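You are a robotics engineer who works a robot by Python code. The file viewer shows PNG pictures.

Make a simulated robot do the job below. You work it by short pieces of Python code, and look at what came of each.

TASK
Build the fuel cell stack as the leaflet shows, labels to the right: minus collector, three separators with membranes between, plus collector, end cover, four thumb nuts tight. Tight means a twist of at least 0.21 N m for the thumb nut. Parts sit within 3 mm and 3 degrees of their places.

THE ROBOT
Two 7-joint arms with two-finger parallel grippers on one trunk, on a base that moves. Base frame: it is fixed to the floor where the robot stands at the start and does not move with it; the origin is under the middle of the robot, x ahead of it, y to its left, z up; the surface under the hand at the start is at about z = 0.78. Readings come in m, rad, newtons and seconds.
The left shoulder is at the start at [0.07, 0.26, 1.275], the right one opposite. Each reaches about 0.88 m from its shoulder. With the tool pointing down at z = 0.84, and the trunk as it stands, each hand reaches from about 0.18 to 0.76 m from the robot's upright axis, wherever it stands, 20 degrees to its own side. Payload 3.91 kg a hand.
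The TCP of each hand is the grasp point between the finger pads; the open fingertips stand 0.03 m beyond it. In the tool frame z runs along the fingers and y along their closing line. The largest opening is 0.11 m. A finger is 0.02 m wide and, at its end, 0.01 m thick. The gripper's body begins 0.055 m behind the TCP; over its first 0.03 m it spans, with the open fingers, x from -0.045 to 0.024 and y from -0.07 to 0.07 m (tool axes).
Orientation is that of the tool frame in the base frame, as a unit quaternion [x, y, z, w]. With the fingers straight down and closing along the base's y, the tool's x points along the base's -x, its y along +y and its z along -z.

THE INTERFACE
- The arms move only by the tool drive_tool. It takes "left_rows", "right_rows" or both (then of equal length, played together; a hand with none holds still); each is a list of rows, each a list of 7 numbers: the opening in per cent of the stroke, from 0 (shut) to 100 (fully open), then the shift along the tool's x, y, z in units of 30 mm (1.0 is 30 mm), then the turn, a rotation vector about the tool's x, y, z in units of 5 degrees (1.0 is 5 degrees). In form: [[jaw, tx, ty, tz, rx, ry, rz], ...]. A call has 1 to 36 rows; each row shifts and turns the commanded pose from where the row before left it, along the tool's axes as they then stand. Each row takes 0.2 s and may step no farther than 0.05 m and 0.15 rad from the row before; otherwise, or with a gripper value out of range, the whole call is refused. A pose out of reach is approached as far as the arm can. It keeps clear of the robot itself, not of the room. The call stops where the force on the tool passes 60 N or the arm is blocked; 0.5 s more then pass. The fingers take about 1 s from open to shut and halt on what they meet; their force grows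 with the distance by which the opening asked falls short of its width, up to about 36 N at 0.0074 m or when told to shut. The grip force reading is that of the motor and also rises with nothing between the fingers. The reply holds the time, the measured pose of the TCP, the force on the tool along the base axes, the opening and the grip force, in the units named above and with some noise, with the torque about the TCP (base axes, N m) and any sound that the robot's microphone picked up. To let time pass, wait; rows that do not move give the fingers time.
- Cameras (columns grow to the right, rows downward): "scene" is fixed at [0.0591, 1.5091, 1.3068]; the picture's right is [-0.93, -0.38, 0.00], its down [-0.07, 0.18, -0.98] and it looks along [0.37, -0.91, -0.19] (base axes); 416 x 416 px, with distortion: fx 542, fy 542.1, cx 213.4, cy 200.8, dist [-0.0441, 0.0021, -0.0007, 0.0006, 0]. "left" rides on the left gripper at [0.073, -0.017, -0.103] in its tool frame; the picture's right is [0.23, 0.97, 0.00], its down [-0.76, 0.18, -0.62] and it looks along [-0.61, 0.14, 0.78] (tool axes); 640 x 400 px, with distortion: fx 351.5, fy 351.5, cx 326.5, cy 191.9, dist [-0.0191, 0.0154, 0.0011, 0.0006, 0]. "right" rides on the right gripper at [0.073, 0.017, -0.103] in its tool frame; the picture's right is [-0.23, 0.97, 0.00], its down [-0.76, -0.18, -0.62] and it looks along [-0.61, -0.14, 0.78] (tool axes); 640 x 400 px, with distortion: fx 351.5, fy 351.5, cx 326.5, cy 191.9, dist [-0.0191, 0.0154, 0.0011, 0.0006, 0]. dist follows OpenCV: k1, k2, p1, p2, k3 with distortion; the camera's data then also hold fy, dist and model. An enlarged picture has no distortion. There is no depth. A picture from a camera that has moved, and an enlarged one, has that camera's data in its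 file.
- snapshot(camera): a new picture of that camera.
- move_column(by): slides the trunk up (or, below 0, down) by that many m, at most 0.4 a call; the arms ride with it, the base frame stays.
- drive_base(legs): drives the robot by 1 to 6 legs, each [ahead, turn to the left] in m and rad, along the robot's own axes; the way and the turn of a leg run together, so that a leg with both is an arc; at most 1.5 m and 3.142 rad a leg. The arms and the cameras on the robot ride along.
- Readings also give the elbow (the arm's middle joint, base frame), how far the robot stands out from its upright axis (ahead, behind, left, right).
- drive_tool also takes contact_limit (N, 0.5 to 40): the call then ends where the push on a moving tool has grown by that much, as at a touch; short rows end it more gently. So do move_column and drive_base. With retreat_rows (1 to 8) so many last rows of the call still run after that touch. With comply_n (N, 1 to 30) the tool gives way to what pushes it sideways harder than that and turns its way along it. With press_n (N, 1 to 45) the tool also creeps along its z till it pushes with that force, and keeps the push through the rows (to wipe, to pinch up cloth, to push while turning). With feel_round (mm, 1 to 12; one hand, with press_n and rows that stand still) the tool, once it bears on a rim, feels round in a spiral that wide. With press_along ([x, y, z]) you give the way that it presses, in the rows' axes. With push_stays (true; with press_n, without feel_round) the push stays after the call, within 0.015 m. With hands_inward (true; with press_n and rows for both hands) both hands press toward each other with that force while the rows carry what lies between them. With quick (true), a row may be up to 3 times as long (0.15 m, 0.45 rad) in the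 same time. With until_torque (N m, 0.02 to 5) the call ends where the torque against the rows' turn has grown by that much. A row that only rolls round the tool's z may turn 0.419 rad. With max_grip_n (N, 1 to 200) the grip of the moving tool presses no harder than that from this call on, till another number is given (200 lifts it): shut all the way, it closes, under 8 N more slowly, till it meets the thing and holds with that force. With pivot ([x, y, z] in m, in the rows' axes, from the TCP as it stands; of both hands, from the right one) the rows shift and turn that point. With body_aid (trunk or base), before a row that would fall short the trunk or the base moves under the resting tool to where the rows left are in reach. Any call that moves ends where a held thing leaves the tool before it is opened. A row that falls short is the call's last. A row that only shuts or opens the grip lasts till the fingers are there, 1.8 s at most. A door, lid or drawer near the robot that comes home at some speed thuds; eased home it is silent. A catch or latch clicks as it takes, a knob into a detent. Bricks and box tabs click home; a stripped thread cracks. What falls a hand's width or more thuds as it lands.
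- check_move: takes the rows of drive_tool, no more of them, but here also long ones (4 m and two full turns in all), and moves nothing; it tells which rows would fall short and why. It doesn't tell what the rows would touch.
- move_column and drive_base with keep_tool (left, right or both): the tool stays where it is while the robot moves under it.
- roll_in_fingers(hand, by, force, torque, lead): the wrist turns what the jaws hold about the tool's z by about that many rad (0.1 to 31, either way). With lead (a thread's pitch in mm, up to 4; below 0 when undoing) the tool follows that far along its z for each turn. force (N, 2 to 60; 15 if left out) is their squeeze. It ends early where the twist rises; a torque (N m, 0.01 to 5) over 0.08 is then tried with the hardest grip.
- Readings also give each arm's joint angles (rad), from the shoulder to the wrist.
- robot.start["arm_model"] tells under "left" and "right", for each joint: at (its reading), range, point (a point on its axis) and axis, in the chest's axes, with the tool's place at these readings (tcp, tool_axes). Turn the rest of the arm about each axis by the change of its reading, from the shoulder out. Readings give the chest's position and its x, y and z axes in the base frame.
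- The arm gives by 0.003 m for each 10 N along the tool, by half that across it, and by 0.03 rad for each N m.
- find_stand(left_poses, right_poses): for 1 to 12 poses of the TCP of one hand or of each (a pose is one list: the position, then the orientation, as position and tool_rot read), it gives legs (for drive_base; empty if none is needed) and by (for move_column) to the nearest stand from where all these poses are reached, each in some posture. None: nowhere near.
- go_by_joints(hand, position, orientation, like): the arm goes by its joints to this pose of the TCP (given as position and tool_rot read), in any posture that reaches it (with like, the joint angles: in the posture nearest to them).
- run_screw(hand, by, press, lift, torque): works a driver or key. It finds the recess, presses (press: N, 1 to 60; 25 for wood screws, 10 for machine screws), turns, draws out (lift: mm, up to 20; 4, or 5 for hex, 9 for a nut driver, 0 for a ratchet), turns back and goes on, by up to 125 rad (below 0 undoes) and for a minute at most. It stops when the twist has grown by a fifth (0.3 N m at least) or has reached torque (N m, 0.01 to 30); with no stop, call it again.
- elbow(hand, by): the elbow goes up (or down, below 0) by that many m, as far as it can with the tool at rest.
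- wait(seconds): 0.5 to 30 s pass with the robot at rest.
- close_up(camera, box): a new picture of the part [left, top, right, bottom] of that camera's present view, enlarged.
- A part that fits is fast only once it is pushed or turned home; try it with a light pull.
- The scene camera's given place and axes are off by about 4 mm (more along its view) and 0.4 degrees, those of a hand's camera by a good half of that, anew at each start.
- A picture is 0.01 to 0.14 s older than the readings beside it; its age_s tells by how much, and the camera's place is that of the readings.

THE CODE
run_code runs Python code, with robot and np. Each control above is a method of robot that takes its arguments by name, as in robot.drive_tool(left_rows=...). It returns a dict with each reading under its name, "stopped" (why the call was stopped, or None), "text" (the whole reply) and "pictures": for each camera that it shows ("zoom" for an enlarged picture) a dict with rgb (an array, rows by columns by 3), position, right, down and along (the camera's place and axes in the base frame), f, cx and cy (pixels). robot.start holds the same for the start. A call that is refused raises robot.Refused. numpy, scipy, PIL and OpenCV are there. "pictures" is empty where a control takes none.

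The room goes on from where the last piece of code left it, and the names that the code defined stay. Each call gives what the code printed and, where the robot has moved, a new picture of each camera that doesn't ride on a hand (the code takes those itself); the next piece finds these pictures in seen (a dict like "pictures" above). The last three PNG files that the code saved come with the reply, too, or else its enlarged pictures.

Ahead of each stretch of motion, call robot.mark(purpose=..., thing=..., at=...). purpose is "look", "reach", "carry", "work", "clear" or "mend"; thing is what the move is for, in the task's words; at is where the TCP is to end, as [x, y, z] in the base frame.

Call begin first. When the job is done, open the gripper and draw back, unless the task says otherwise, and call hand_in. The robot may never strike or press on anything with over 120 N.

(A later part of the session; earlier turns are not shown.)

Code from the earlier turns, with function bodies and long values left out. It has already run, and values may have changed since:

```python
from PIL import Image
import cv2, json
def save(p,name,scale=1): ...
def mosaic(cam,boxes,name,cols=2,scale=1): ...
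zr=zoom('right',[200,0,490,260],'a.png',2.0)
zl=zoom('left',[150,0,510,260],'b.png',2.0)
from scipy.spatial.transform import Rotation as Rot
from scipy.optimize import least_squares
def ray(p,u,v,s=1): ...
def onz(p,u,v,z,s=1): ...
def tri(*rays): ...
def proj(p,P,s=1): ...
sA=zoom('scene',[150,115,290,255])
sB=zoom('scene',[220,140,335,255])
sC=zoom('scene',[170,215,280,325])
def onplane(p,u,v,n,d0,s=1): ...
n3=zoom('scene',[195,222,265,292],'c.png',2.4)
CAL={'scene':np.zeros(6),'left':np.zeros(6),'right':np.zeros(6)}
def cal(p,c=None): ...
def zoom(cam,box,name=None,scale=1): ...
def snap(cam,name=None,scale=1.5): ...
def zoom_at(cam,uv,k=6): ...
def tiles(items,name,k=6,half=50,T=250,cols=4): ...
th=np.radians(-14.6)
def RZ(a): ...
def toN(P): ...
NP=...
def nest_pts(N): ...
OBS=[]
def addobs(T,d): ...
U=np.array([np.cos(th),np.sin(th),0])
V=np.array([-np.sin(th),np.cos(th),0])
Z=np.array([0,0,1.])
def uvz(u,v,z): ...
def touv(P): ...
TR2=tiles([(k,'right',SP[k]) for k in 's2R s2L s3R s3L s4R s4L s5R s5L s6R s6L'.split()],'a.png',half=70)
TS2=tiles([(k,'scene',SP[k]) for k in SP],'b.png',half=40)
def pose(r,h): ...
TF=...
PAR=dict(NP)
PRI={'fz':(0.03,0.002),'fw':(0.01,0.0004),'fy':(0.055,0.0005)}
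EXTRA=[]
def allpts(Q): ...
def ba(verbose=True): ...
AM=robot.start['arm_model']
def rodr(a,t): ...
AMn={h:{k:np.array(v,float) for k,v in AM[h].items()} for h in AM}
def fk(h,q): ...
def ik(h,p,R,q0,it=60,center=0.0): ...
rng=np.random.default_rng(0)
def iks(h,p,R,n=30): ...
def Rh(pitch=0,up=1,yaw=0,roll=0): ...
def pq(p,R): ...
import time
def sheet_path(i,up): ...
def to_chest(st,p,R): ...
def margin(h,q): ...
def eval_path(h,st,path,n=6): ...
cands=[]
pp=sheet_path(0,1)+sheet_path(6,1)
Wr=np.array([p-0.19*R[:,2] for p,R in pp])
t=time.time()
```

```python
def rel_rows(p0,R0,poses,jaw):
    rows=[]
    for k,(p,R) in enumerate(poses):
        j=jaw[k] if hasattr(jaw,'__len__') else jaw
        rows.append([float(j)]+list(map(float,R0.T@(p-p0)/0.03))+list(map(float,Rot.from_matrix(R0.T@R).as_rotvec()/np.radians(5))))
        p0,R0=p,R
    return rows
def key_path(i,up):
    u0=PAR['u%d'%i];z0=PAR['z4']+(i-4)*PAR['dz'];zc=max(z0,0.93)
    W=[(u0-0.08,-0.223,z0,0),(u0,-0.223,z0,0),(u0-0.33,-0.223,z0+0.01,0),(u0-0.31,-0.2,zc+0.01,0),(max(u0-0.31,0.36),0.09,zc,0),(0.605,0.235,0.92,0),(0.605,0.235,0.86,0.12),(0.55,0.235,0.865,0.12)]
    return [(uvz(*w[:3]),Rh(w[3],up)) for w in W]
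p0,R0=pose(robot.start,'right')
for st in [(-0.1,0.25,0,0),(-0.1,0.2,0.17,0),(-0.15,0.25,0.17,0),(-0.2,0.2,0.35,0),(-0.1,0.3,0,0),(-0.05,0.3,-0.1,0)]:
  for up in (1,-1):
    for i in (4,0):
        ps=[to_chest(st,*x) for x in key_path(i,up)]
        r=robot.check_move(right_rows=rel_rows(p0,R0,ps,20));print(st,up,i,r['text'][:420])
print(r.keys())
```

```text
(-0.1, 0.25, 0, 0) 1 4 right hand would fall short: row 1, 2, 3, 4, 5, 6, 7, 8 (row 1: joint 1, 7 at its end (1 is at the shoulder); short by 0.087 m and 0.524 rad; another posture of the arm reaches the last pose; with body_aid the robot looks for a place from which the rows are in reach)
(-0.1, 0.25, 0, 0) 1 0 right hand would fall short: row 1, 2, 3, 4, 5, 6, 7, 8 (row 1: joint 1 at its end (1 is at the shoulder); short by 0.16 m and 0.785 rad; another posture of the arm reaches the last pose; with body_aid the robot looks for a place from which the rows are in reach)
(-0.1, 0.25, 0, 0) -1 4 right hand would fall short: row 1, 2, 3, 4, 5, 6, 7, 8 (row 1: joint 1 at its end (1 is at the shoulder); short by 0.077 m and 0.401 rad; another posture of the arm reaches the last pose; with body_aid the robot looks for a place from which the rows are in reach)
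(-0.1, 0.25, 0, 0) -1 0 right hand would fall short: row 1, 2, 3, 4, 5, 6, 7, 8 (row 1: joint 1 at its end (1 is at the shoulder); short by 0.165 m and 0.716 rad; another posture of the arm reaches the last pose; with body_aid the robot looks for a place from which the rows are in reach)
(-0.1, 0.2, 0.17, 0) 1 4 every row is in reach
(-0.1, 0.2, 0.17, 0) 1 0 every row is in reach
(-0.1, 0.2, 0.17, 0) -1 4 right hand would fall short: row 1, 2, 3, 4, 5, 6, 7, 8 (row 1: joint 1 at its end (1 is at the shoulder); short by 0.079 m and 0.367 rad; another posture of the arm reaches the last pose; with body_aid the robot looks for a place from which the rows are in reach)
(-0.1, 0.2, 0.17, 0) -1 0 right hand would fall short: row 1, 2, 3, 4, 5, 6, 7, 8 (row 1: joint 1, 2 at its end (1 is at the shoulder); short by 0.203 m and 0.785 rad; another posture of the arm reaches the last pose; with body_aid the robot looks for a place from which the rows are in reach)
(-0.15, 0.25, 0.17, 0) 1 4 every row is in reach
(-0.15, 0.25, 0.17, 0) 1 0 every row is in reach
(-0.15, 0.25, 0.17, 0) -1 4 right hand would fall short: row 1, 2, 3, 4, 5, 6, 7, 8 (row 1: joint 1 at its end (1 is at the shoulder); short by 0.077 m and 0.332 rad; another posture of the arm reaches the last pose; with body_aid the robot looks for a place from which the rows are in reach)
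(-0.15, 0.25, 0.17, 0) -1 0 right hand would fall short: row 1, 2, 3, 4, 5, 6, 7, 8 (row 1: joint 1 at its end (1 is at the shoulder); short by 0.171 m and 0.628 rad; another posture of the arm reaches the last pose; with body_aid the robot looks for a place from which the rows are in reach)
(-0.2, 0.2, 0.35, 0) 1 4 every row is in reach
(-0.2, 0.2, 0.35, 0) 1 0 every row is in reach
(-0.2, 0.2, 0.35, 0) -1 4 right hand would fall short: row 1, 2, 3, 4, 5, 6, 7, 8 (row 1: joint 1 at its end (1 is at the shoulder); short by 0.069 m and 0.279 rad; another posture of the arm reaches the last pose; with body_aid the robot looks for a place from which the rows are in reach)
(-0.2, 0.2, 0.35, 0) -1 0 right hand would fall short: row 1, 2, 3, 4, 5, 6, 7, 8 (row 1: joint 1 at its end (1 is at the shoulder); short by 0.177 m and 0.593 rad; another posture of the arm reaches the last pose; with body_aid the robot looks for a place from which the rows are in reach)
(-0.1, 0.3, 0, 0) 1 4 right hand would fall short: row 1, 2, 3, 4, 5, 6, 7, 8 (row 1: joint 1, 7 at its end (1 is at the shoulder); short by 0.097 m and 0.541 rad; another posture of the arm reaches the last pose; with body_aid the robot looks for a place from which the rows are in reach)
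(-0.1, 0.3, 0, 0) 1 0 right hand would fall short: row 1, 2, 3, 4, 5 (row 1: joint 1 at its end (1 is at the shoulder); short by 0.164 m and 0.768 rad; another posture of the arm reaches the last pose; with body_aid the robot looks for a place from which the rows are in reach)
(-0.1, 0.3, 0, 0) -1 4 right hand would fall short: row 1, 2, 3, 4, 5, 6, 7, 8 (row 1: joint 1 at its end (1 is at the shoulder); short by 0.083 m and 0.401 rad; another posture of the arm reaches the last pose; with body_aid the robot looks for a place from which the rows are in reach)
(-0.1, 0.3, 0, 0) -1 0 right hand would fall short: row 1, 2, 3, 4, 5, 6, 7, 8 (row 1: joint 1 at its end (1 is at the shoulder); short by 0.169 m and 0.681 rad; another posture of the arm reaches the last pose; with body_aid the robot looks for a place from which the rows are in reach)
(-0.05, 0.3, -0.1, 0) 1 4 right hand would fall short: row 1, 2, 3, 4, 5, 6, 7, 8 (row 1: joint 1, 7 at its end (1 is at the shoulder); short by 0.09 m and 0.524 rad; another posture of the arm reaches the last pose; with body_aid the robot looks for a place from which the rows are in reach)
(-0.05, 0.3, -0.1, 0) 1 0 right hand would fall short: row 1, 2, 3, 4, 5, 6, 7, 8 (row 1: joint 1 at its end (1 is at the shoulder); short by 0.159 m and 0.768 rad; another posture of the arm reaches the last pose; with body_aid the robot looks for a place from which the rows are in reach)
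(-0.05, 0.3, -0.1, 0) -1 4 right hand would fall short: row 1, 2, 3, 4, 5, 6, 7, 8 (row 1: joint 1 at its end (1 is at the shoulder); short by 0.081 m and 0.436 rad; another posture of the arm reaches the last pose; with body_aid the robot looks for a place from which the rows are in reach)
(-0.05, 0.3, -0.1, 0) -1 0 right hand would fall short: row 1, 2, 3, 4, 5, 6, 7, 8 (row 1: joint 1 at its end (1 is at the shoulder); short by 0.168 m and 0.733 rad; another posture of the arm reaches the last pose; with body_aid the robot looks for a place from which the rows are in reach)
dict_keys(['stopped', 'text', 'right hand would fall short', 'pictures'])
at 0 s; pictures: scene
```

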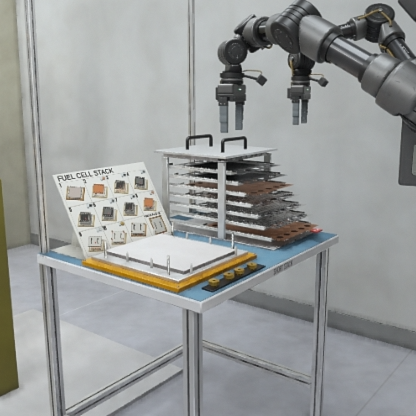

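```python
st=(-0.13,0.23,0.17,1.276)
for i in (0,4):
    path=sheet_path(i,1);sc,qs=eval_path('right',st,path,20);print(i,sc)
    for (p,R),q in list(zip(path,qs))[::2]:
        pts=fk('right',q)[2];w=lambda x:touv(RZ(st[2])@x+[st[0],st[1],st[3]]).round(2)
        print(touv(p).round(2),q.round(2),'elbow',w(pts[3]),'j5',w(pts[4]))
for i in range(7):
    ps=[to_chest((st[0],st[1],st[2],0),*x) for x in key_path(i,1)]
    print(i,robot.check_move(right_rows=rel_rows(p0,R0,ps,20))['text'][:300])
S=iks('right',*to_chest(st,uvz(0.58,-0.224,0.958),Rh()),40)
print(np.array(sorted([list(q) for q in S],key=lambda q:q[1])).round(2))
# cover
for nm,uv in dict(hBL=(266,245),hBR=(434,223),hFL=(517,266),hFR=(679,243),cBL=(25,254),cFL=(541,298),cFR=(908,239)).items(): print(nm,touv(onz(cal(sA),*uv,1.091,2.4)))
print(touv(tri(ray(cal(zr),230,769,2),ray(cal(sB),418,77,2.4))[0]))
for nm,uv in dict(n1=(269,830),n2=(482,736),n3=(628,671),n4=(808,596)).items(): print(nm,touv(onz(cal(n3),*uv,0.8025,2.4)))
print(touv(tri(ray(cal(zl),961,28,2),ray(cal(n3),269,830,2.4))[0]),touv(tri(ray(cal(zl),1150,63,2),ray(cal(sC),277,781,2.4))[0]))
```

```text
0 0.24710630937834105
[ 0.55 -0.22  0.82] [-0.03  0.49  0.29  1.04  0.11  0.35  2.09] elbow [ 0.08 -0.18  0.95] j5 [ 0.29 -0.21  0.84]
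[ 0.39 -0.22  0.82] [-0.41  0.22  0.6   1.52 -0.08  0.32  1.95] elbow [-0.08 -0.16  0.93] j5 [ 0.13 -0.21  0.84]
[ 0.23 -0.22  0.83] [-0.67 -0.05  0.79  1.72 -0.27  0.48  1.88] elbow [-0.21 -0.11  0.97] j5 [-0.03 -0.21  0.86]
[ 0.25 -0.22  0.94] [-0.65 -0.1   1.02  2.1  -0.45  0.17  2.04] elbow [-0.22 -0.1   0.96] j5 [-0.02 -0.22  0.95]
[ 0.29 -0.1   0.94] [-0.62 -0.12  0.55  2.21 -0.1  -0.03  1.79] elbow [-0.2  -0.07  0.95] j5 [ 0.03 -0.1   0.93]
[0.34 0.03 0.93] [-0.45  0.04 -0.07  2.16  0.51 -0.12  1.51] elbow [-0.13 -0.09  0.92] j5 [0.07 0.03 0.92]
[0.42 0.13 0.93] [-0.09  0.08 -0.36  1.89  0.81 -0.18  1.46] elbow [-0.01 -0.04  0.9 ] j5 [0.15 0.13 0.91]
[0.54 0.2  0.92] [ 0.29  0.05 -0.4   1.4   0.8  -0.17  1.62] elbow [0.11 0.03 0.92] j5 [0.28 0.2  0.91]
[0.61 0.24 0.86] [ 0.52 -0.04 -0.34  0.84  0.71 -0.03  1.82] elbow [0.17 0.09 0.96] j5 [0.34 0.23 0.88]
4 0.2999656291460533
[ 0.67 -0.22  0.96] [0.19 0.75 0.04 1.11 0.15 0.03 2.31] elbow [ 0.17 -0.22  1.01] j5 [ 0.4  -0.22  0.96]
[ 0.51 -0.22  0.96] [-0.26  0.45  0.58  1.72 -0.09 -0.12  2.1 ] elbow [ 0.01 -0.21  0.95] j5 [ 0.24 -0.23  0.96]
[ 0.35 -0.22  0.97] [-0.52  0.1   0.91  2.08 -0.35 -0.05  2.09] elbow [-0.14 -0.15  0.94] j5 [ 0.08 -0.22  0.96]
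[ 0.37 -0.14  0.97] [-0.4  -0.02  0.79  2.16 -0.32 -0.18  1.91] elbow [-0.12 -0.08  0.92] j5 [ 0.1  -0.15  0.95]
[0.37 0.01 0.96] [-0.39 -0.01  0.09  2.21  0.35 -0.24  1.51] elbow [-0.12 -0.06  0.91] j5 [0.1  0.01 0.94]
[0.43 0.13 0.95] [-0.07  0.07 -0.34  1.95  0.8  -0.23  1.4 ] elbow [-0.   -0.03  0.9 ] j5 [0.16 0.13 0.93]
[0.55 0.2  0.93] [ 0.29  0.05 -0.4   1.42  0.8  -0.19  1.61] elbow [0.11 0.03 0.92] j5 [0.28 0.2  0.92]
[0.61 0.24 0.86] [ 0.52 -0.04 -0.34  0.84  0.71 -0.03  1.82] elbow [0.17 0.09 0.96] j5 [0.34 0.23 0.88]
0 every row is in reach
1 every row is in reach
2 every row is in reach
3 every row is in reach
4 every row is in reach
5 every row is in reach
6 every row is in reach
[[ 0.64  0.14  1.69  1.34 -1.12 -0.56  1.17]
 [ 0.67  0.15  1.73  1.33 -1.14 -0.58  1.14]
 [ 0.46  0.16  1.39  1.38 -0.93 -0.37  1.36]
 [ 0.86  0.19  2.06  1.28 -1.3  -0.83  0.93]
 [ 0.22  0.26  1.01  1.43 -0.62 -0.19  1.64]
 [ 0.16  0.3   0.92  1.44 -0.53 -0.15  1.72]
 [ 1.12  0.33  2.54  1.24 -1.42 -1.23  0.56]
 [ 1.47  0.49  2.54  1.46  0.38 -1.57 -1.3 ]
 [-0.13  1.   -0.27  1.44  0.59 -0.18  2.63]
 [ 0.01  1.14 -0.64  1.41  0.78 -0.27  2.79]
 [ 0.25  1.22 -1.07  1.38  0.93 -0.37  2.93]]
hBL [ 1.0128 -0.1379  1.091 ]
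hBR [ 1.0121 -0.2871  1.091 ]
hFL [ 0.8425 -0.1351  1.091 ]
hFR [ 0.8383 -0.2788  1.091 ]
cBL [ 1.0868 -0.0272  1.091 ]
cFL [ 0.7513 -0.0295  1.091 ]
cFR [ 0.7489 -0.3705  1.091 ]
[ 0.7797 -0.354   1.0885]
n1 [0.5242 0.3405 0.8025]
n2 [0.5231 0.2713 0.8025]
n3 [0.5226 0.2206 0.8025]
n4 [0.52   0.1574 0.8025]
[0.5249 0.3388 0.8017] [0.4957 0.4356 0.7789]
at 0 s; pictures: scene
```

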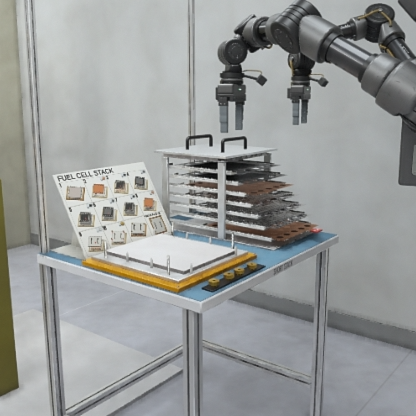

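```python
LAST=dict(robot.start)
def upd(r,show=None):
    LAST.update({k:v for k,v in r.items() if k!='pictures'})
    if r.get('stopped'): print('STOPPED:',r['stopped'])
    known=set(robot.start)|{'pictures'}
    for k in r:
        if k not in known: print('  ',k,':',r[k])
    for h in (show or []):
        p,R=pose(r,h)
        print(h,'t',r['time'],'uvz',touv(p),'zax',touv(R[:,2]).round(3),'yax',touv(R[:,1]).round(3),'F',touv(r[h+'_contact_force']).round(1),'M',touv(r[h+'_moment']).round(2),'w',r[h+'_width'],'g',r[h+'_grasp_force'],'q',np.round(r[h+'_joint angles'],2))
    return r
def mark(purpose,thing,at): robot.mark(purpose=purpose,thing=thing,at=[round(float(a),4) for a in at])
a=np.arctan2(-st[1],-st[0]);d=np.hypot(st[0],st[1])
mark('reach','minus collector',RZ(st[2])@np.array(LAST['right_position'])+[st[0],st[1],0])
r=upd(robot.drive_base(legs=[[0,float(a)],[-float(d),0],[0,float(st[2]-a)]]),['left','right']);print(r['text'])
```

```text
left t 7.8 uvz [0.362  0.4682 1.2282] zax [ 0.001  0.004 -1.   ] yax [-0.396  0.918  0.004] F [ 0.6 -0.3  0.6] M [0.01 0.03 0.  ] w 0.1099 g 0.0 q [ 2.15 -0.17 -2.13  0.9  -1.46  0.84  2.52]
right t 7.8 uvz [0.4394 0.0411 1.2284] zax [-0.002 -0.001 -1.   ] yax [-0.396  0.918  0.   ] F [-0.  -0.6  0.2] M [-0.01 -0.01  0.  ] w 0.1099 g 0.1 q [-0.55  2.56  0.52  1.76 -1.09  0.72  2.48]
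time: 7.8
left_position: [0.4683, 0.3618, 1.2282]
left_tool_rot: [-0.076, 0.997, 0.002, 0.001]
left_contact_force: [0.5, -0.4, 0.6]
left_moment: [0.02, 0.03, 0.0]
left_width: 0.1099
left_grasp_force: 0.0
left_joint angles: [2.15, -0.168, -2.129, 0.899, -1.463, 0.843, 2.515]
left_elbow: [0.234, 0.4605, 1.4632]
right_position: [0.4356, -0.071, 1.2284]
right_tool_rot: [-0.076, 0.997, 0.0, -0.001]
right_contact_force: [-0.2, -0.6, 0.2]
right_moment: [-0.01, -0.01, 0.0]
right_width: 0.1099
right_grasp_force: 0.1
right_joint angles: [-0.553, 2.56, 0.524, 1.756, -1.089, 0.717, 2.48]
right_elbow: [0.2123, -0.1775, 1.5379]
trunk travel left (down, up): [-0.785, 0.155]
robot x, y, heading: [-0.1192, 0.2304, 0.152]
stands out: [0.655, 0.284, 0.325, 0.538]
chest position: [-0.1212, 0.2308, 1.2762]
chest axes: [[0.9881, 0.1535, 0.0], [-0.1535, 0.9881, 0.0008], [0.0002, -0.0008, 1.0]]
at 8 s; pictures: scene
```

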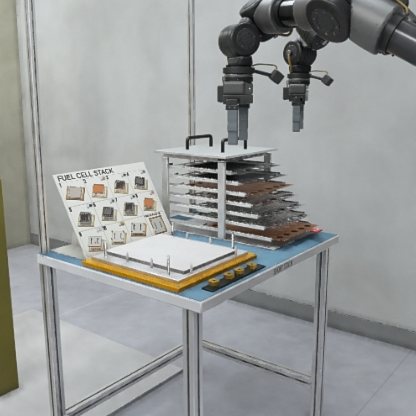

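```python
r1=snap('right','a.png');l1=snap('left','b.png')
PT=allpts(PAR)
ks=[k for k in PT if (k.startswith('s') or k.startswith('pin')) and not k.endswith('b')]
vis=[k for k in ks if 10<proj(cal(r1),PT[k])[0,0]<630 and 5<proj(cal(r1),PT[k])[0,1]<260]
print(vis)
T1=tiles([(k,'right',PT[k]) for k in vis[:25]],'c.png',half=40,T=200,cols=5)
```

```text
['pinFL', 'pinLF', 'studFL', 'pinFR', 'pinRF', 'studFR', 'pinLB', 'pinRB', 'studBR', 's0L', 's0R', 's1L', 's1R', 's2L', 's3L', 's4L', 's5L', 's6L']
at 8 s; pictures: a.png, b.png, c.png
```

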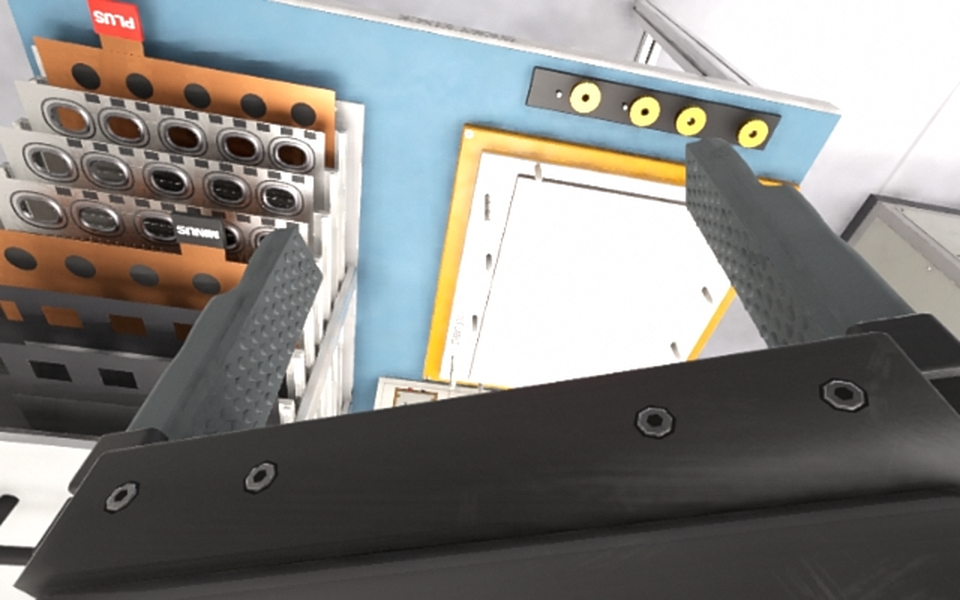

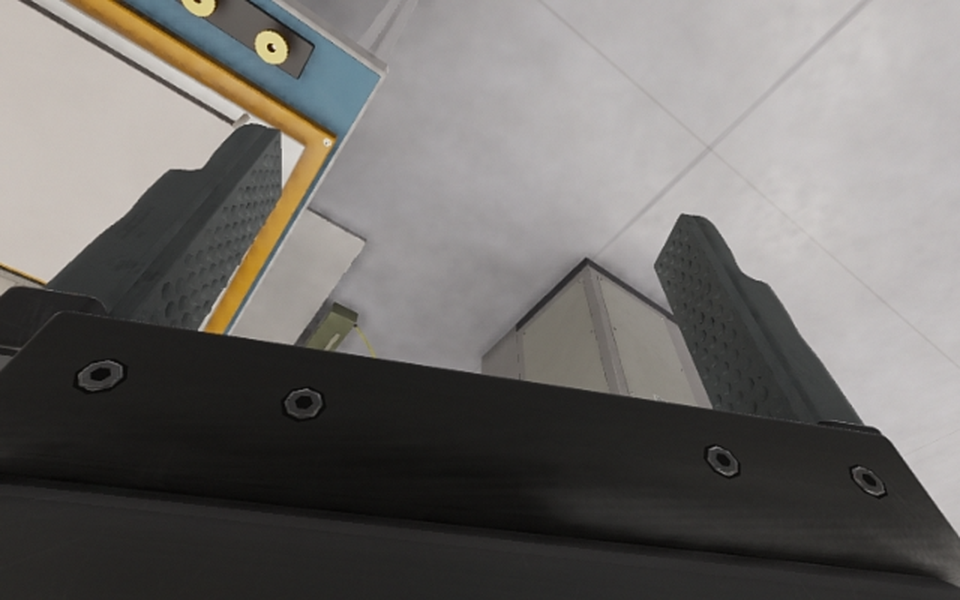

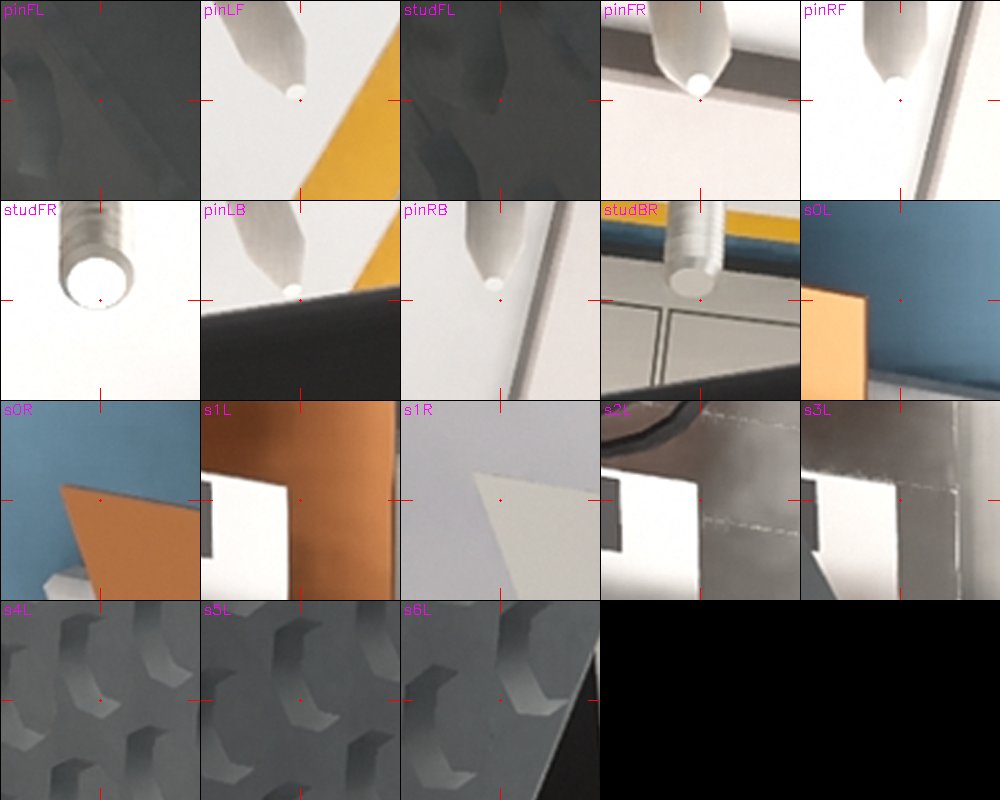

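```python
for k in range(3):
    p=snap('right');print(p['position'],p['along'])
zn=zoom('right',[345,20,535,120],'a.png',2)
zs=zoom('right',[0,0,250,170],'b.png',2)
zt=zoom('left',[110,0,230,70],'c.png',1.5)
```

```text
[ 0.361  -0.0664  1.3304] [ 0.6205 -0.0471 -0.7828]
[ 0.361  -0.0664  1.3304] [ 0.6205 -0.0471 -0.7828]
[ 0.361  -0.0664  1.3304] [ 0.6205 -0.0471 -0.7828]
at 8 s; pictures: a.png, b.png, c.png
```

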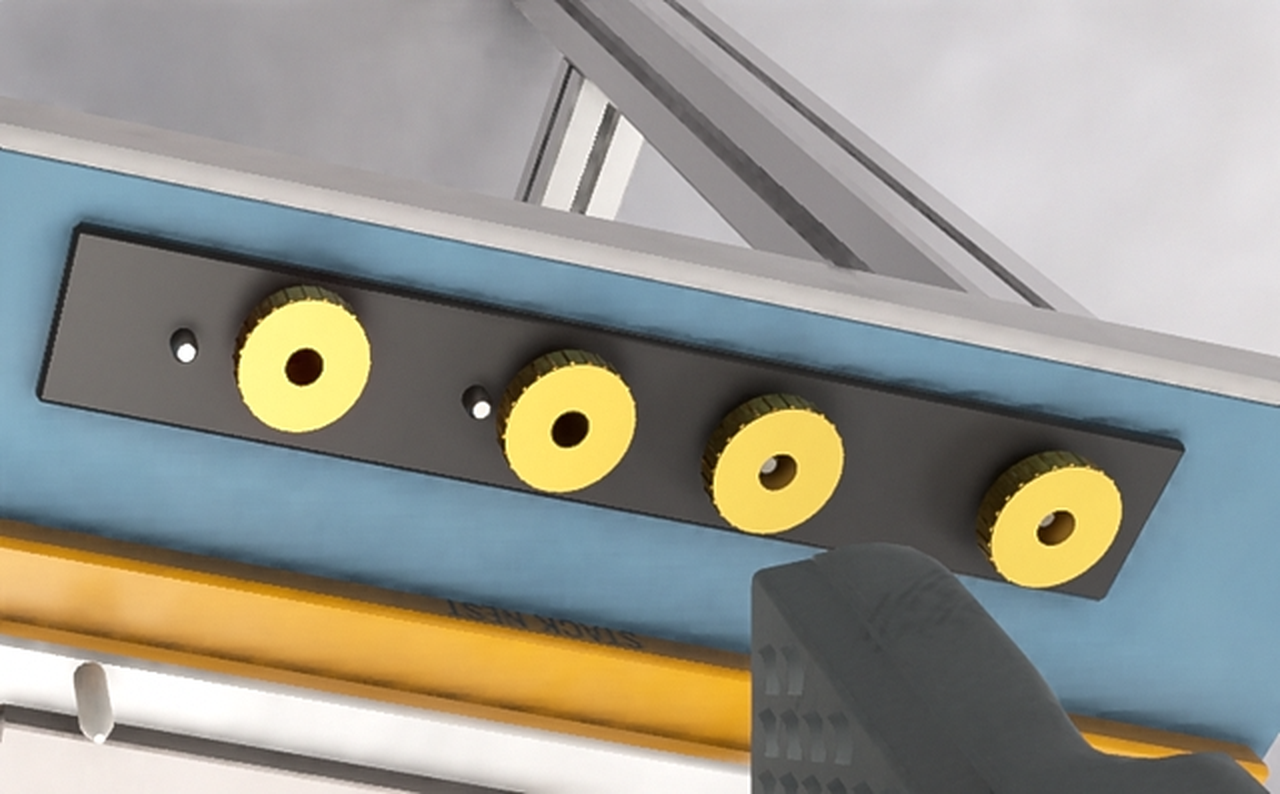

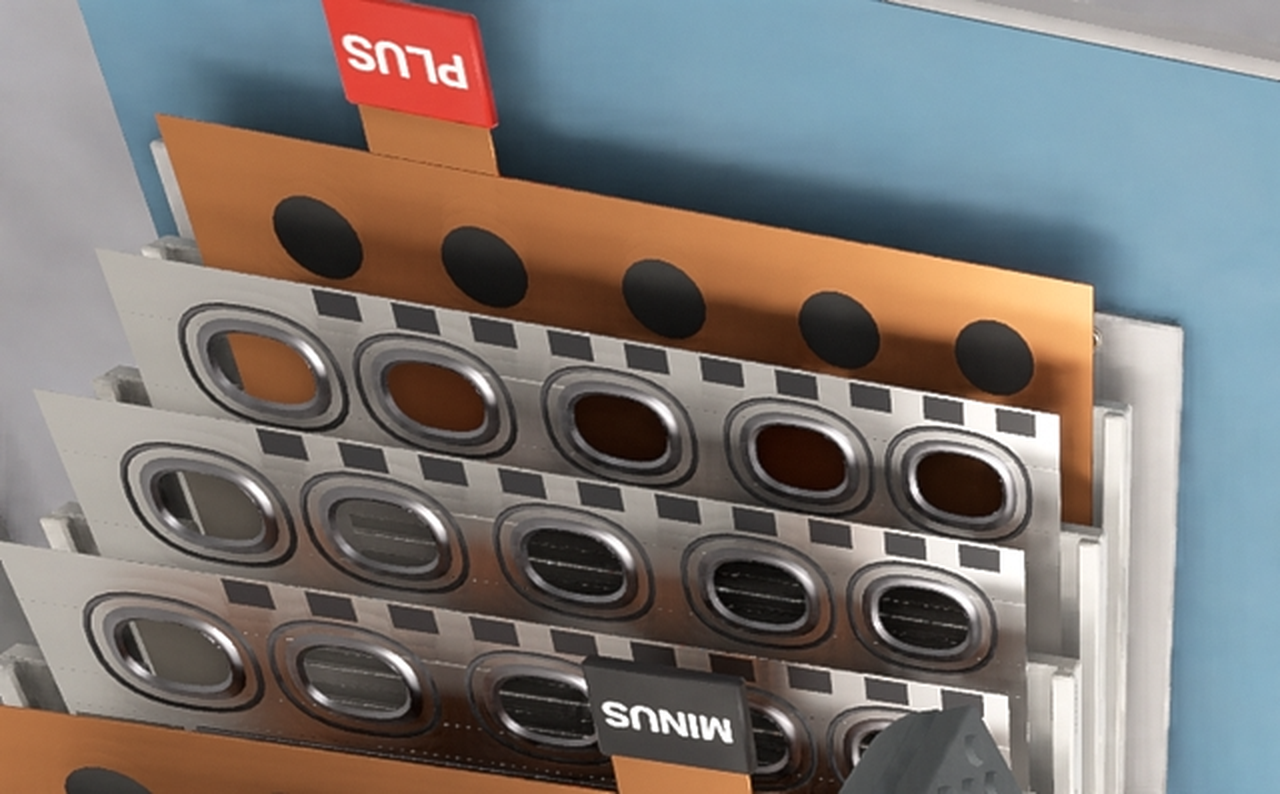

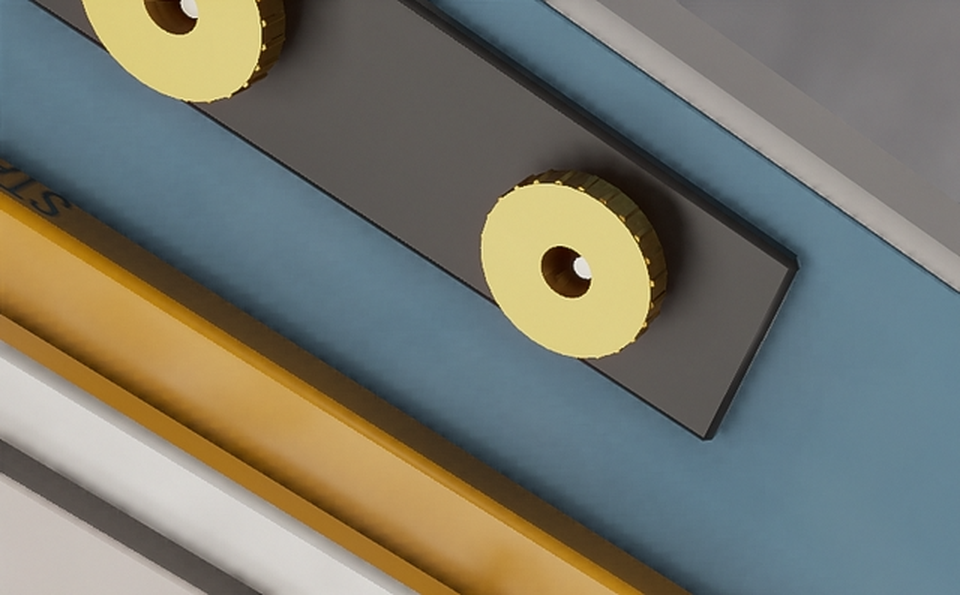

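```python
addobs(T1,dict(pinLF=(296,92),pinFR=(699,84),pinRF=(896,84),studFR=(96,282),pinLB=(293,291),pinRB=(494,284),studBR=(692,282),s0L=(866,298),s0R=(60,486),s1L=(287,487),s1R=(472,473),s2L=(697,484),s3L=(896,485)))
VIEWS={}
def vkey(p): return (p['cam'],)+tuple(np.round(p['position'],4))
def ba(verbose=True):
    for k,p,uv in OBS:
        if p['cam']!='scene' and vkey(p) not in VIEWS:
            n='_v%d_'%len(VIEWS);VIEWS[vkey(p)]=n
            for j in range(6): PAR[n+str(j)]=0.;PRI[n+str(j)]=(0,0.0005 if j<3 else 0.0012)
    keys=list(PAR)
    def res(x,show=False):
        Q=dict(zip(keys,x));d=allpts(Q);r=[];cache={}
        C={c:np.array([Q[c+str(j)] for j in range(6)]) for c in CAL}
        for k,p,uv in OBS:
            own=k[0]=='f' or p['cam']=='scene';ck=(vkey(p),own)
            if ck not in cache: cache[ck]=cal(p,C[p['cam']]+(0 if own else np.array([Q[VIEWS[ck[0]]+str(j)] for j in range(6)])))
            q=dict(cache[ck],f=p['f'],cx=p['cx'],cy=p['cy']);dist=(d[k]-q['position'])@q['along']
            e=(proj(q,d[k])[0]-uv)/p['f']*dist
            if show and np.linalg.norm(e)>0.0005: print(k,p['cam'],e*1000)
            r+=list(e/(0.0007 if k[0]=='f' and p['cam']=='scene' else 0.00025))
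        for k,(m,s) in PRI.items(): r.append((Q[k]-m)/s)
        return np.array(r)
    s=least_squares(res,[PAR[k] for k in keys],x_scale=0.001,loss='soft_l1',f_scale=2,max_nfev=12)
    sd=np.sqrt(np.diag(np.linalg.pinv(s.jac.T@s.jac)))
    res(s.x,verbose);PAR.update(zip(keys,s.x))
    for c in CAL: CAL[c]=np.array([PAR[c+str(j)] for j in range(6)])
    if verbose: print('; '.join('%s %.4f±%.4f'%(k,v,e) for k,v,e in zip(keys,s.x,sd) if k[0]!='_'))
PRI.update(pu=(0.175,0.0003),sv=(0.14,0.0003))
ba();PT=allpts(PAR);print(np.degrees(PAR['th']),touv([PAR['x'],PAR['y'],0]))
def stand():
    c=LAST['chest position'];ax=LAST['chest axes'][0];return (c[0],c[1],np.arctan2(ax[1],ax[0]),c[2])
# left viewing pose
def Rd(yaw,tilt=0): # fingers down; camera side faces away from heading yaw (from +u); tilt forward
    return RZ(th+yaw)@Rot.from_euler('y',-tilt).as_matrix()@np.diag([-1.,1,-1])
CAMT={'left':dict(position=[0.073,-0.017,-0.103],right=[0.226,0.974,0],down=[-0.762,0.177,-0.623],along=[-0.607,0.141,0.782]),'right':dict(position=[0.073,0.017,-0.103],right=[-0.226,0.974,0],down=[-0.762,-0.177,-0.623],along=[-0.607,-0.141,0.782])}
def vcam(h,p,R):
    c={k:R@np.array(v) for k,v in CAMT[h].items()};c['position']=c['position']+p;c.update(f=351.5,cx=326.5,cy=191.9);return c
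pl,Rl=pose(LAST,'left')
for u,v,z,yaw,tilt in [(0.42,0.36,1.15,-25,12),(0.43,0.33,1.12,-20,15),(0.40,0.40,1.18,-30,12),(0.44,0.30,1.15,-15,15)]:
    p=uvz(u,v,z);R=Rd(np.radians(yaw),np.radians(tilt))
    print(robot.check_move(left_rows=rel_rows(pl,Rl,[(p,R)],100))['text'][:200])
    print(proj(vcam('left',p,R),[PT[k] for k in ('pinFL','pinFR','pinBL','pinBR')]).round(0).tolist())
    S=iks('left',*to_chest(stand(),p,R),20);S.sort(key=lambda q:-margin('left',q));print(np.round(S[:2],2))
```

```text
padBR scene [0.6136 0.2669]
s0R scene [-0.0717 -0.6479]
s3L scene [-0.1881  0.6993]
s6L scene [ 0.0262 -0.5411]
flpm scene [ 0.5332 -0.8037]
flmm scene [ 0.4134 -0.7948]
frpp scene [-0.2645  0.7448]
x 0.8089±0.0005; y 0.0319±0.0006; th -0.2578±0.0011; zp 0.8178±0.0015; a 0.1642±0.0002; b 0.1294±0.0002; pu 0.1749±0.0002; pv 0.1099±0.0002; su 0.0500±0.0001; sv 0.1400±0.0002; tu 0.1299±0.0002; tv 0.1559±0.0002; hp 0.0205±0.0002; hs 0.0454±0.0002; hb 0.0116±0.0003; fz 0.0289±0.0014; fw 0.0098±0.0001; fy 0.0556±0.0002; W 0.2697±0.0004; z4 0.9579±0.0015; dz 0.0358±0.0001; u0 0.5528±0.0005; v0 -0.2221±0.0006; a0 -0.0027±0.0015; u1 0.5813±0.0005; v1 -0.2246±0.0006; a1 -0.0028±0.0015; u2 0.6091±0.0004; v2 -0.2266±0.0005; a2 -0.0043±0.0014; u3 0.6373±0.0004; v3 -0.2227±0.0005; a3 -0.0049±0.0014; u4 0.6653±0.0005; v4 -0.2248±0.0005; a4 -0.0056±0.0018; u5 0.6929±0.0005; v5 -0.2268±0.0005; a5 -0.0042±0.0018; u6 0.7212±0.0005; v6 -0.2231±0.0005; a6 -0.0044±0.0016; scene0 0.0054±0.0017; scene1 -0.0032±0.0016; scene2 0.0031±0.0020; scene3 -0.0038±0.0004; scene4 -0.0039±0.0010; scene5 0.0000±0.0005; left0 0.0010±0.0003; left1 -0.0010±0.0009; left2 0.0013±0.0012; left3 0.0009±0.0015; left4 0.0045±0.0018; left5 0.0026±0.0012; right0 0.0005±0.0003; right1 -0.0029±0.0009; right2 -0.0027±0.0012;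 right3 -0.0001±0.0014; right4 0.0058±0.0013; right5 -0.0009±0.0011
-14.772535911380821 [0.7748 0.2348 0.    ]
every row is in reach
[[356.0, 94.0], [204.0, 117.0], [380.0, 237.0], [279.0, 244.0]]
[[ 2.1  -0.28 -2.24  1.06 -0.83  0.71  2.27]
 [ 2.16 -0.3  -2.4   1.12 -0.59  0.77  2.44]]
every row is in reach
[[370.0, 86.0], [200.0, 98.0], [375.0, 232.0], [269.0, 234.0]]
[[ 1.85 -0.3  -1.78  0.84 -1.28  0.3   2.02]
 [ 1.83 -0.3  -1.74  0.81 -1.32  0.25  1.98]]
every row is in reach
[[343.0, 98.0], [209.0, 128.0], [385.0, 230.0], [290.0, 242.0]]
[[ 2.26 -0.21 -2.45  1.26 -0.47  0.79  2.4 ]
 [ 1.94 -0.13 -1.69  0.95 -1.44  0.36  1.76]]
left hand would fall short: row 1 (row 1: the arm would meet the robot's body; short by 0.016 m and 0.052 rad; the last pose is in reach with the trunk moved by 0.05 m; with body_aid the robot looks f
[[383.0, 66.0], [211.0, 66.0], [367.0, 218.0], [261.0, 215.0]]
[]
at 8 s; pictures: scene
```

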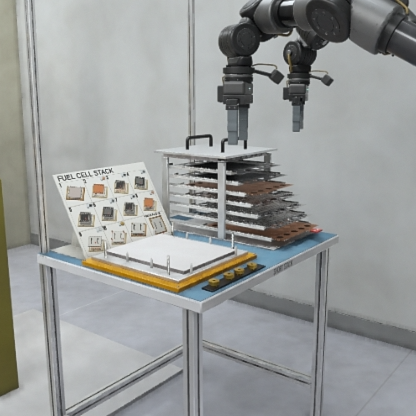

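```python
pg=uvz(0.47,-0.225,0.975);Rg=Rh()
qg,e=ik('right',*to_chest(stand(),pg,Rg),[-0.3,0.4,0.65,1.8,-0.15,-0.12,2.1],center=0.3);print(qg,e)
q0=np.array(LAST['right_joint angles']);s_=stand()
def W_(x): s_=stand();return touv(RZ(s_[2])@x+[s_[0],s_[1],s_[3]]).round(2)
for t in np.linspace(0,1,9):
    p,R,pts,_=fk('right',q0*(1-t)+qg*t);print(round(t,2),W_(p),W_(pts[5]),W_(pts[3]))
pv_=uvz(0.41,0.38,1.16);Rv_=Rd(np.radians(-30),np.radians(17))
print(robot.check_move(left_rows=rel_rows(pl,Rl,[(pv_,Rv_)],100))['text'][:200])
print(proj(vcam('left',pv_,Rv_),[PT[k] for k in ('pinFL','pinFR','pinBL','pinBR')]).round(0).tolist())
```

```text
[-0.2774  0.3189  0.7576  1.8512 -0.2821 -0.1556  2.0531] 4.975961491059029e-10
0.0 [0.44 0.04 1.23] [0.44 0.04 1.42] [ 0.25 -0.12  1.54]
0.12 [0.47 0.02 1.22] [ 0.45 -0.04  1.4 ] [ 0.24 -0.21  1.49]
0.25 [ 0.49 -0.01  1.21] [ 0.45 -0.11  1.37] [ 0.22 -0.29  1.42]
0.38 [ 0.51 -0.05  1.2 ] [ 0.44 -0.18  1.32] [ 0.19 -0.34  1.33]
0.5 [ 0.52 -0.09  1.18] [ 0.42 -0.22  1.26] [ 0.15 -0.36  1.24]
0.62 [ 0.53 -0.13  1.16] [ 0.39 -0.26  1.19] [ 0.11 -0.35  1.14]
0.75 [ 0.52 -0.17  1.11] [ 0.36 -0.27  1.12] [ 0.06 -0.32  1.06]
0.88 [ 0.5  -0.21  1.05] [ 0.32 -0.26  1.04] [ 0.02 -0.26  0.98]
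1.0 [ 0.47 -0.22  0.97] [ 0.28 -0.22  0.98] [-0.02 -0.18  0.93]
every row is in reach
[[361.0, 73.0], [217.0, 104.0], [398.0, 210.0], [300.0, 220.0]]
at 8 s; pictures: scene
```

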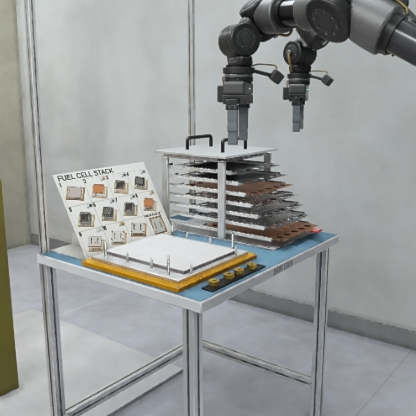

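```python
def interp(a,b,t):
    return (a[0]*(1-t)+b[0]*t, a[1]@Rot.from_rotvec(t*Rot.from_matrix(a[1].T@b[1]).as_rotvec()).as_matrix(), a[2]*(1-t)+b[2]*t)
JAW={'left':100.,'right':100.}
def plan(h,wps,step=0.04,astep=0.12,n=None,blend=0.0,start=None):
    """wps: (p,R[,jaw]); returns list of (p,R,jaw) per row"""
    p0,R0=start or pose(LAST,h);W=[(p0,R0,JAW[h])]
    for w in wps: W.append((np.array(w[0],float),w[1],w[2] if len(w)>2 else W[-1][2]))
    if blend and len(W)>2:
        D=[W[0]]
        for a,b,c in zip(W[:-2],W[1:-1],W[2:]):
            A=interp(b,a,min(0.5,blend/max(1e-6,np.linalg.norm(a[0]-b[0]))));C=interp(b,c,min(0.5,blend/max(1e-6,np.linalg.norm(c[0]-b[0]))))
            D+=[interp(interp(A,b,t),interp(b,C,t),t) for t in np.linspace(0,1,7)]
        W=D+[W[-1]]
    L=np.array([max(np.linalg.norm(a[0]-b[0])/step,Rot.from_matrix(a[1].T@b[1]).magnitude()/astep,1e-6) for a,b in zip(W[:-1],W[1:])]);S=np.r_[0,np.cumsum(L)]
    if n is None: n=max(1,int(np.ceil(S[-1]+(1.6 if S[-1]>1 else 0))))
    w=np.array([min(1,0.4+0.4*k,0.4+0.4*(n-1-k)) for k in range(n)]);ts=np.cumsum(w)/w.sum()*S[-1];out=[]
    for t in ts:
        k=min(np.searchsorted(S,t,side='left')-1,len(L)-1);k=max(k,0);out.append(interp(W[k],W[k+1],min(1,(t-S[k])/L[k])))
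    return out
def rows_of(h,pl): return rel_rows(*pose(LAST,h),[x[:2] for x in pl],[x[2] for x in pl])
def run(plans,check=True,quiet=False,**kw):
    n=len(next(iter(plans.values())))
    for a in range(0,n,36):
        rows={h+'_rows':rows_of(h,pl[a:a+36]) for h,pl in plans.items()}
        if check:
            c=robot.check_move(**rows)['text']
            if 'short' in c: raise RuntimeError(c)
        r=upd(robot.drive_tool(**rows,**kw),None if quiet else list(plans))
        for h,pl in plans.items(): JAW[h]=pl[a:a+36][-1][2]
        if r['stopped']: break
    return r
def go(h,wps,step=0.04,astep=0.12,n=None,blend=0.0,hold=0,**kw):
    pl=plan(h,wps,step,astep,n,blend);return run({h:pl+[pl[-1]]*hold},**kw)
def jaw(h,j,n=1,**kw):
    JAW[h]=j;return upd(robot.drive_tool(**{h+'_rows':[[j,0,0,0,0,0,0]]*n},**kw),[h])
def sheet(i): return PAR['u%d'%i],PAR['v%d'%i],PAR['z4']+(i-4)*PAR['dz']
u0,v0,z0=sheet(4)
mark('reach','minus collector',uvz(u0-0.05,v0,z0))
upd(robot.go_by_joints(hand='right',position=list(pg),orientation=pq(pg,Rg)[3:],like=list(qg)),['right'])
run({'right':plan('right',[(uvz(u0-0.05,v0,z0),Rh(yaw=-0.004),22)],n=10),'left':plan('left',[(pv_,Rv_)],n=10)})
r2=snap('right','a.png');l2=snap('left','b.png');zoom('scene',[235,140,345,250],'c.png',2)
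```

```text
right t 12.2 uvz [ 0.4705 -0.2254  0.9752] zax [ 1.    -0.001 -0.001] yax [ 0.001 -0.001  1.   ] F [ 1.  -0.2  0.3] M [ 0.03  0.02 -0.03] w 0.1099 g 0.0 q [-0.41  0.48  0.56  1.86 -0.   -0.15  2.18]
   left joints allow a turn about the tool's z of : [5.585, -1.222]
   right joints allow a turn about the tool's z of : [2.793, -6.109]
right t 15.3 uvz [ 0.6139 -0.2247  0.9577] zax [1.    0.    0.002] yax [-0.002 -0.     1.   ] F [ 0.5 -0.4  0.2] M [ 0.02  0.01 -0.01] w 0.0245 g 0.2 q [ 0.03  0.59  0.39  1.37 -0.05 -0.04  2.1 ]
left t 15.3 uvz [0.4089 0.3802 1.1588] zax [ 0.252 -0.146 -0.957] yax [ 0.5    0.866 -0.   ] F [-0.4  0.6  0.4] M [ 0.02 -0.03  0.02] w 0.1099 g 0.1 q [ 2.08 -0.11 -2.07  1.23 -0.9   0.52  2.14]
at 15 s; pictures: scene, a.png, b.png, c.png
```

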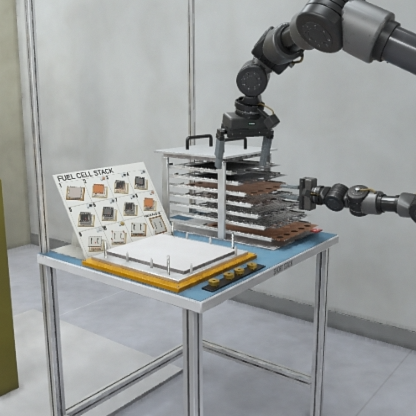

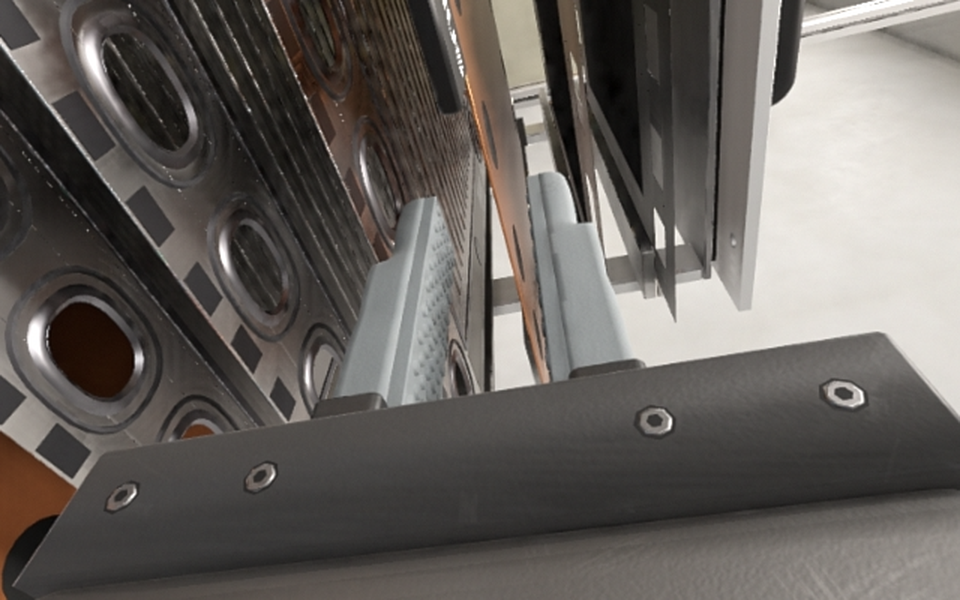

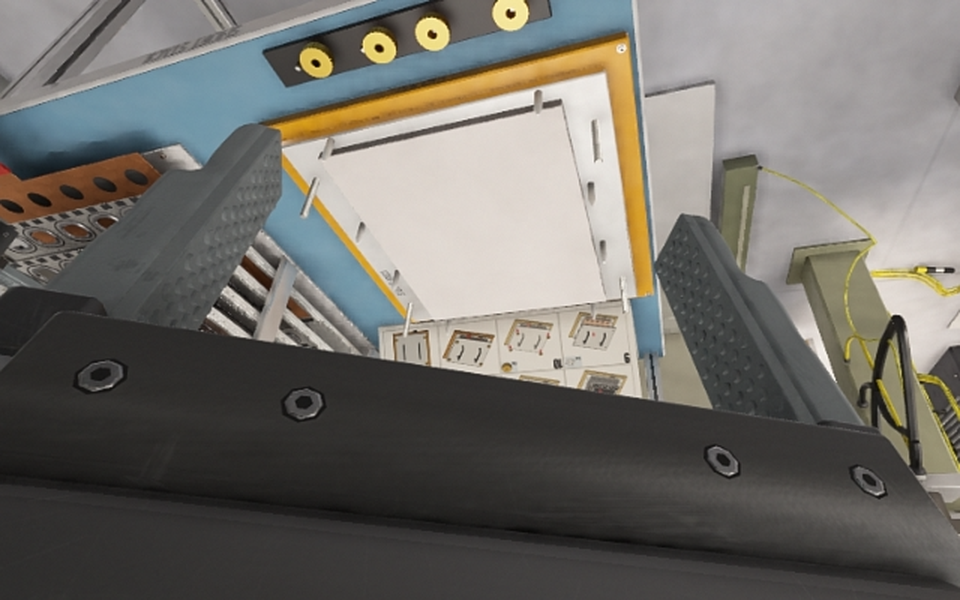

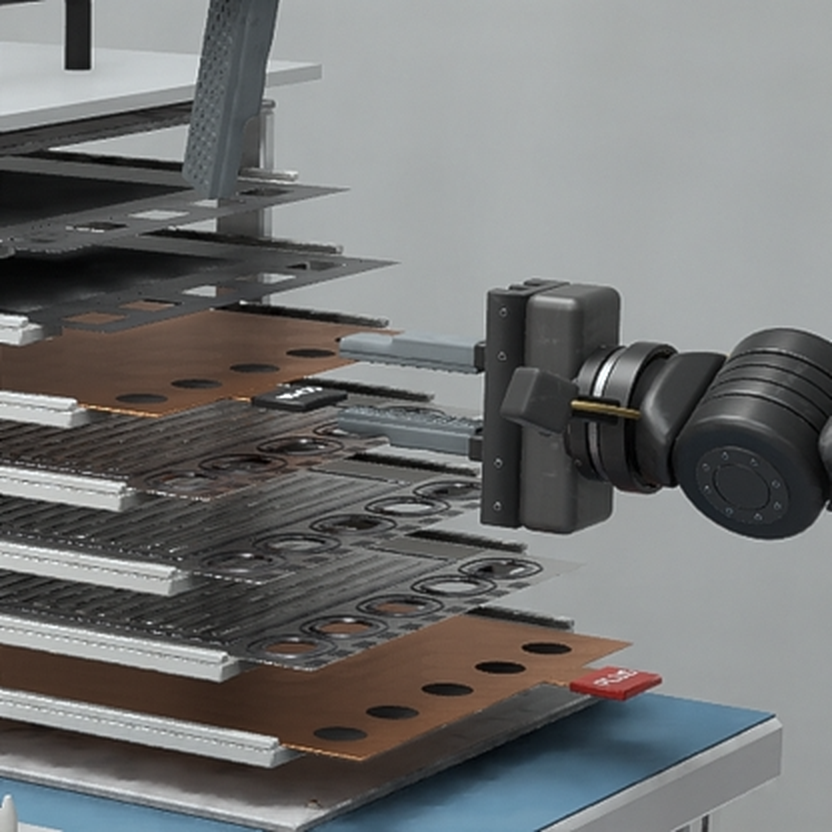

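```python
def overlay(p,segs,name=None,s=2,c=None,pts=[]):
    im=cv2.resize(p['rgb'],None,fx=s,fy=s,interpolation=cv2.INTER_CUBIC);q=c or cal(p)
    for a,b in segs:
        P=np.linspace(a,b,60);ok=(P-q['position'])@q['along']>0.01
        for uv in proj(q,P[ok],s):
            if np.abs(uv).max()<5000: cv2.circle(im,(int(round(uv[0])),int(round(uv[1]))),1,(0,255,0),-1)
    for P in pts:
        uv=proj(q,P,s)[0];cv2.drawMarker(im,(int(round(uv[0])),int(round(uv[1]))),(255,0,0),0,12,1)
    if name: Image.fromarray(im).save(name)
    return im
zz=zoom('right',[230,20,530,260])
overlay(zz,[(PT['s%dL'%i],PT['s%dR'%i]) for i in range(2,7)],'a.png')
ks=[k for k in PT if k.startswith(('stud','pin','pad')) and not k.endswith('b')]
T2=tiles([(k,'left',PT[k]) for k in ks],'b.png',half=40)
T3=tiles([(k,'right',PT[k]) for k in ['s6R','s5R']],'c.png',half=60)
```

```text
at 15 s; pictures: a.png, b.png, c.png
```

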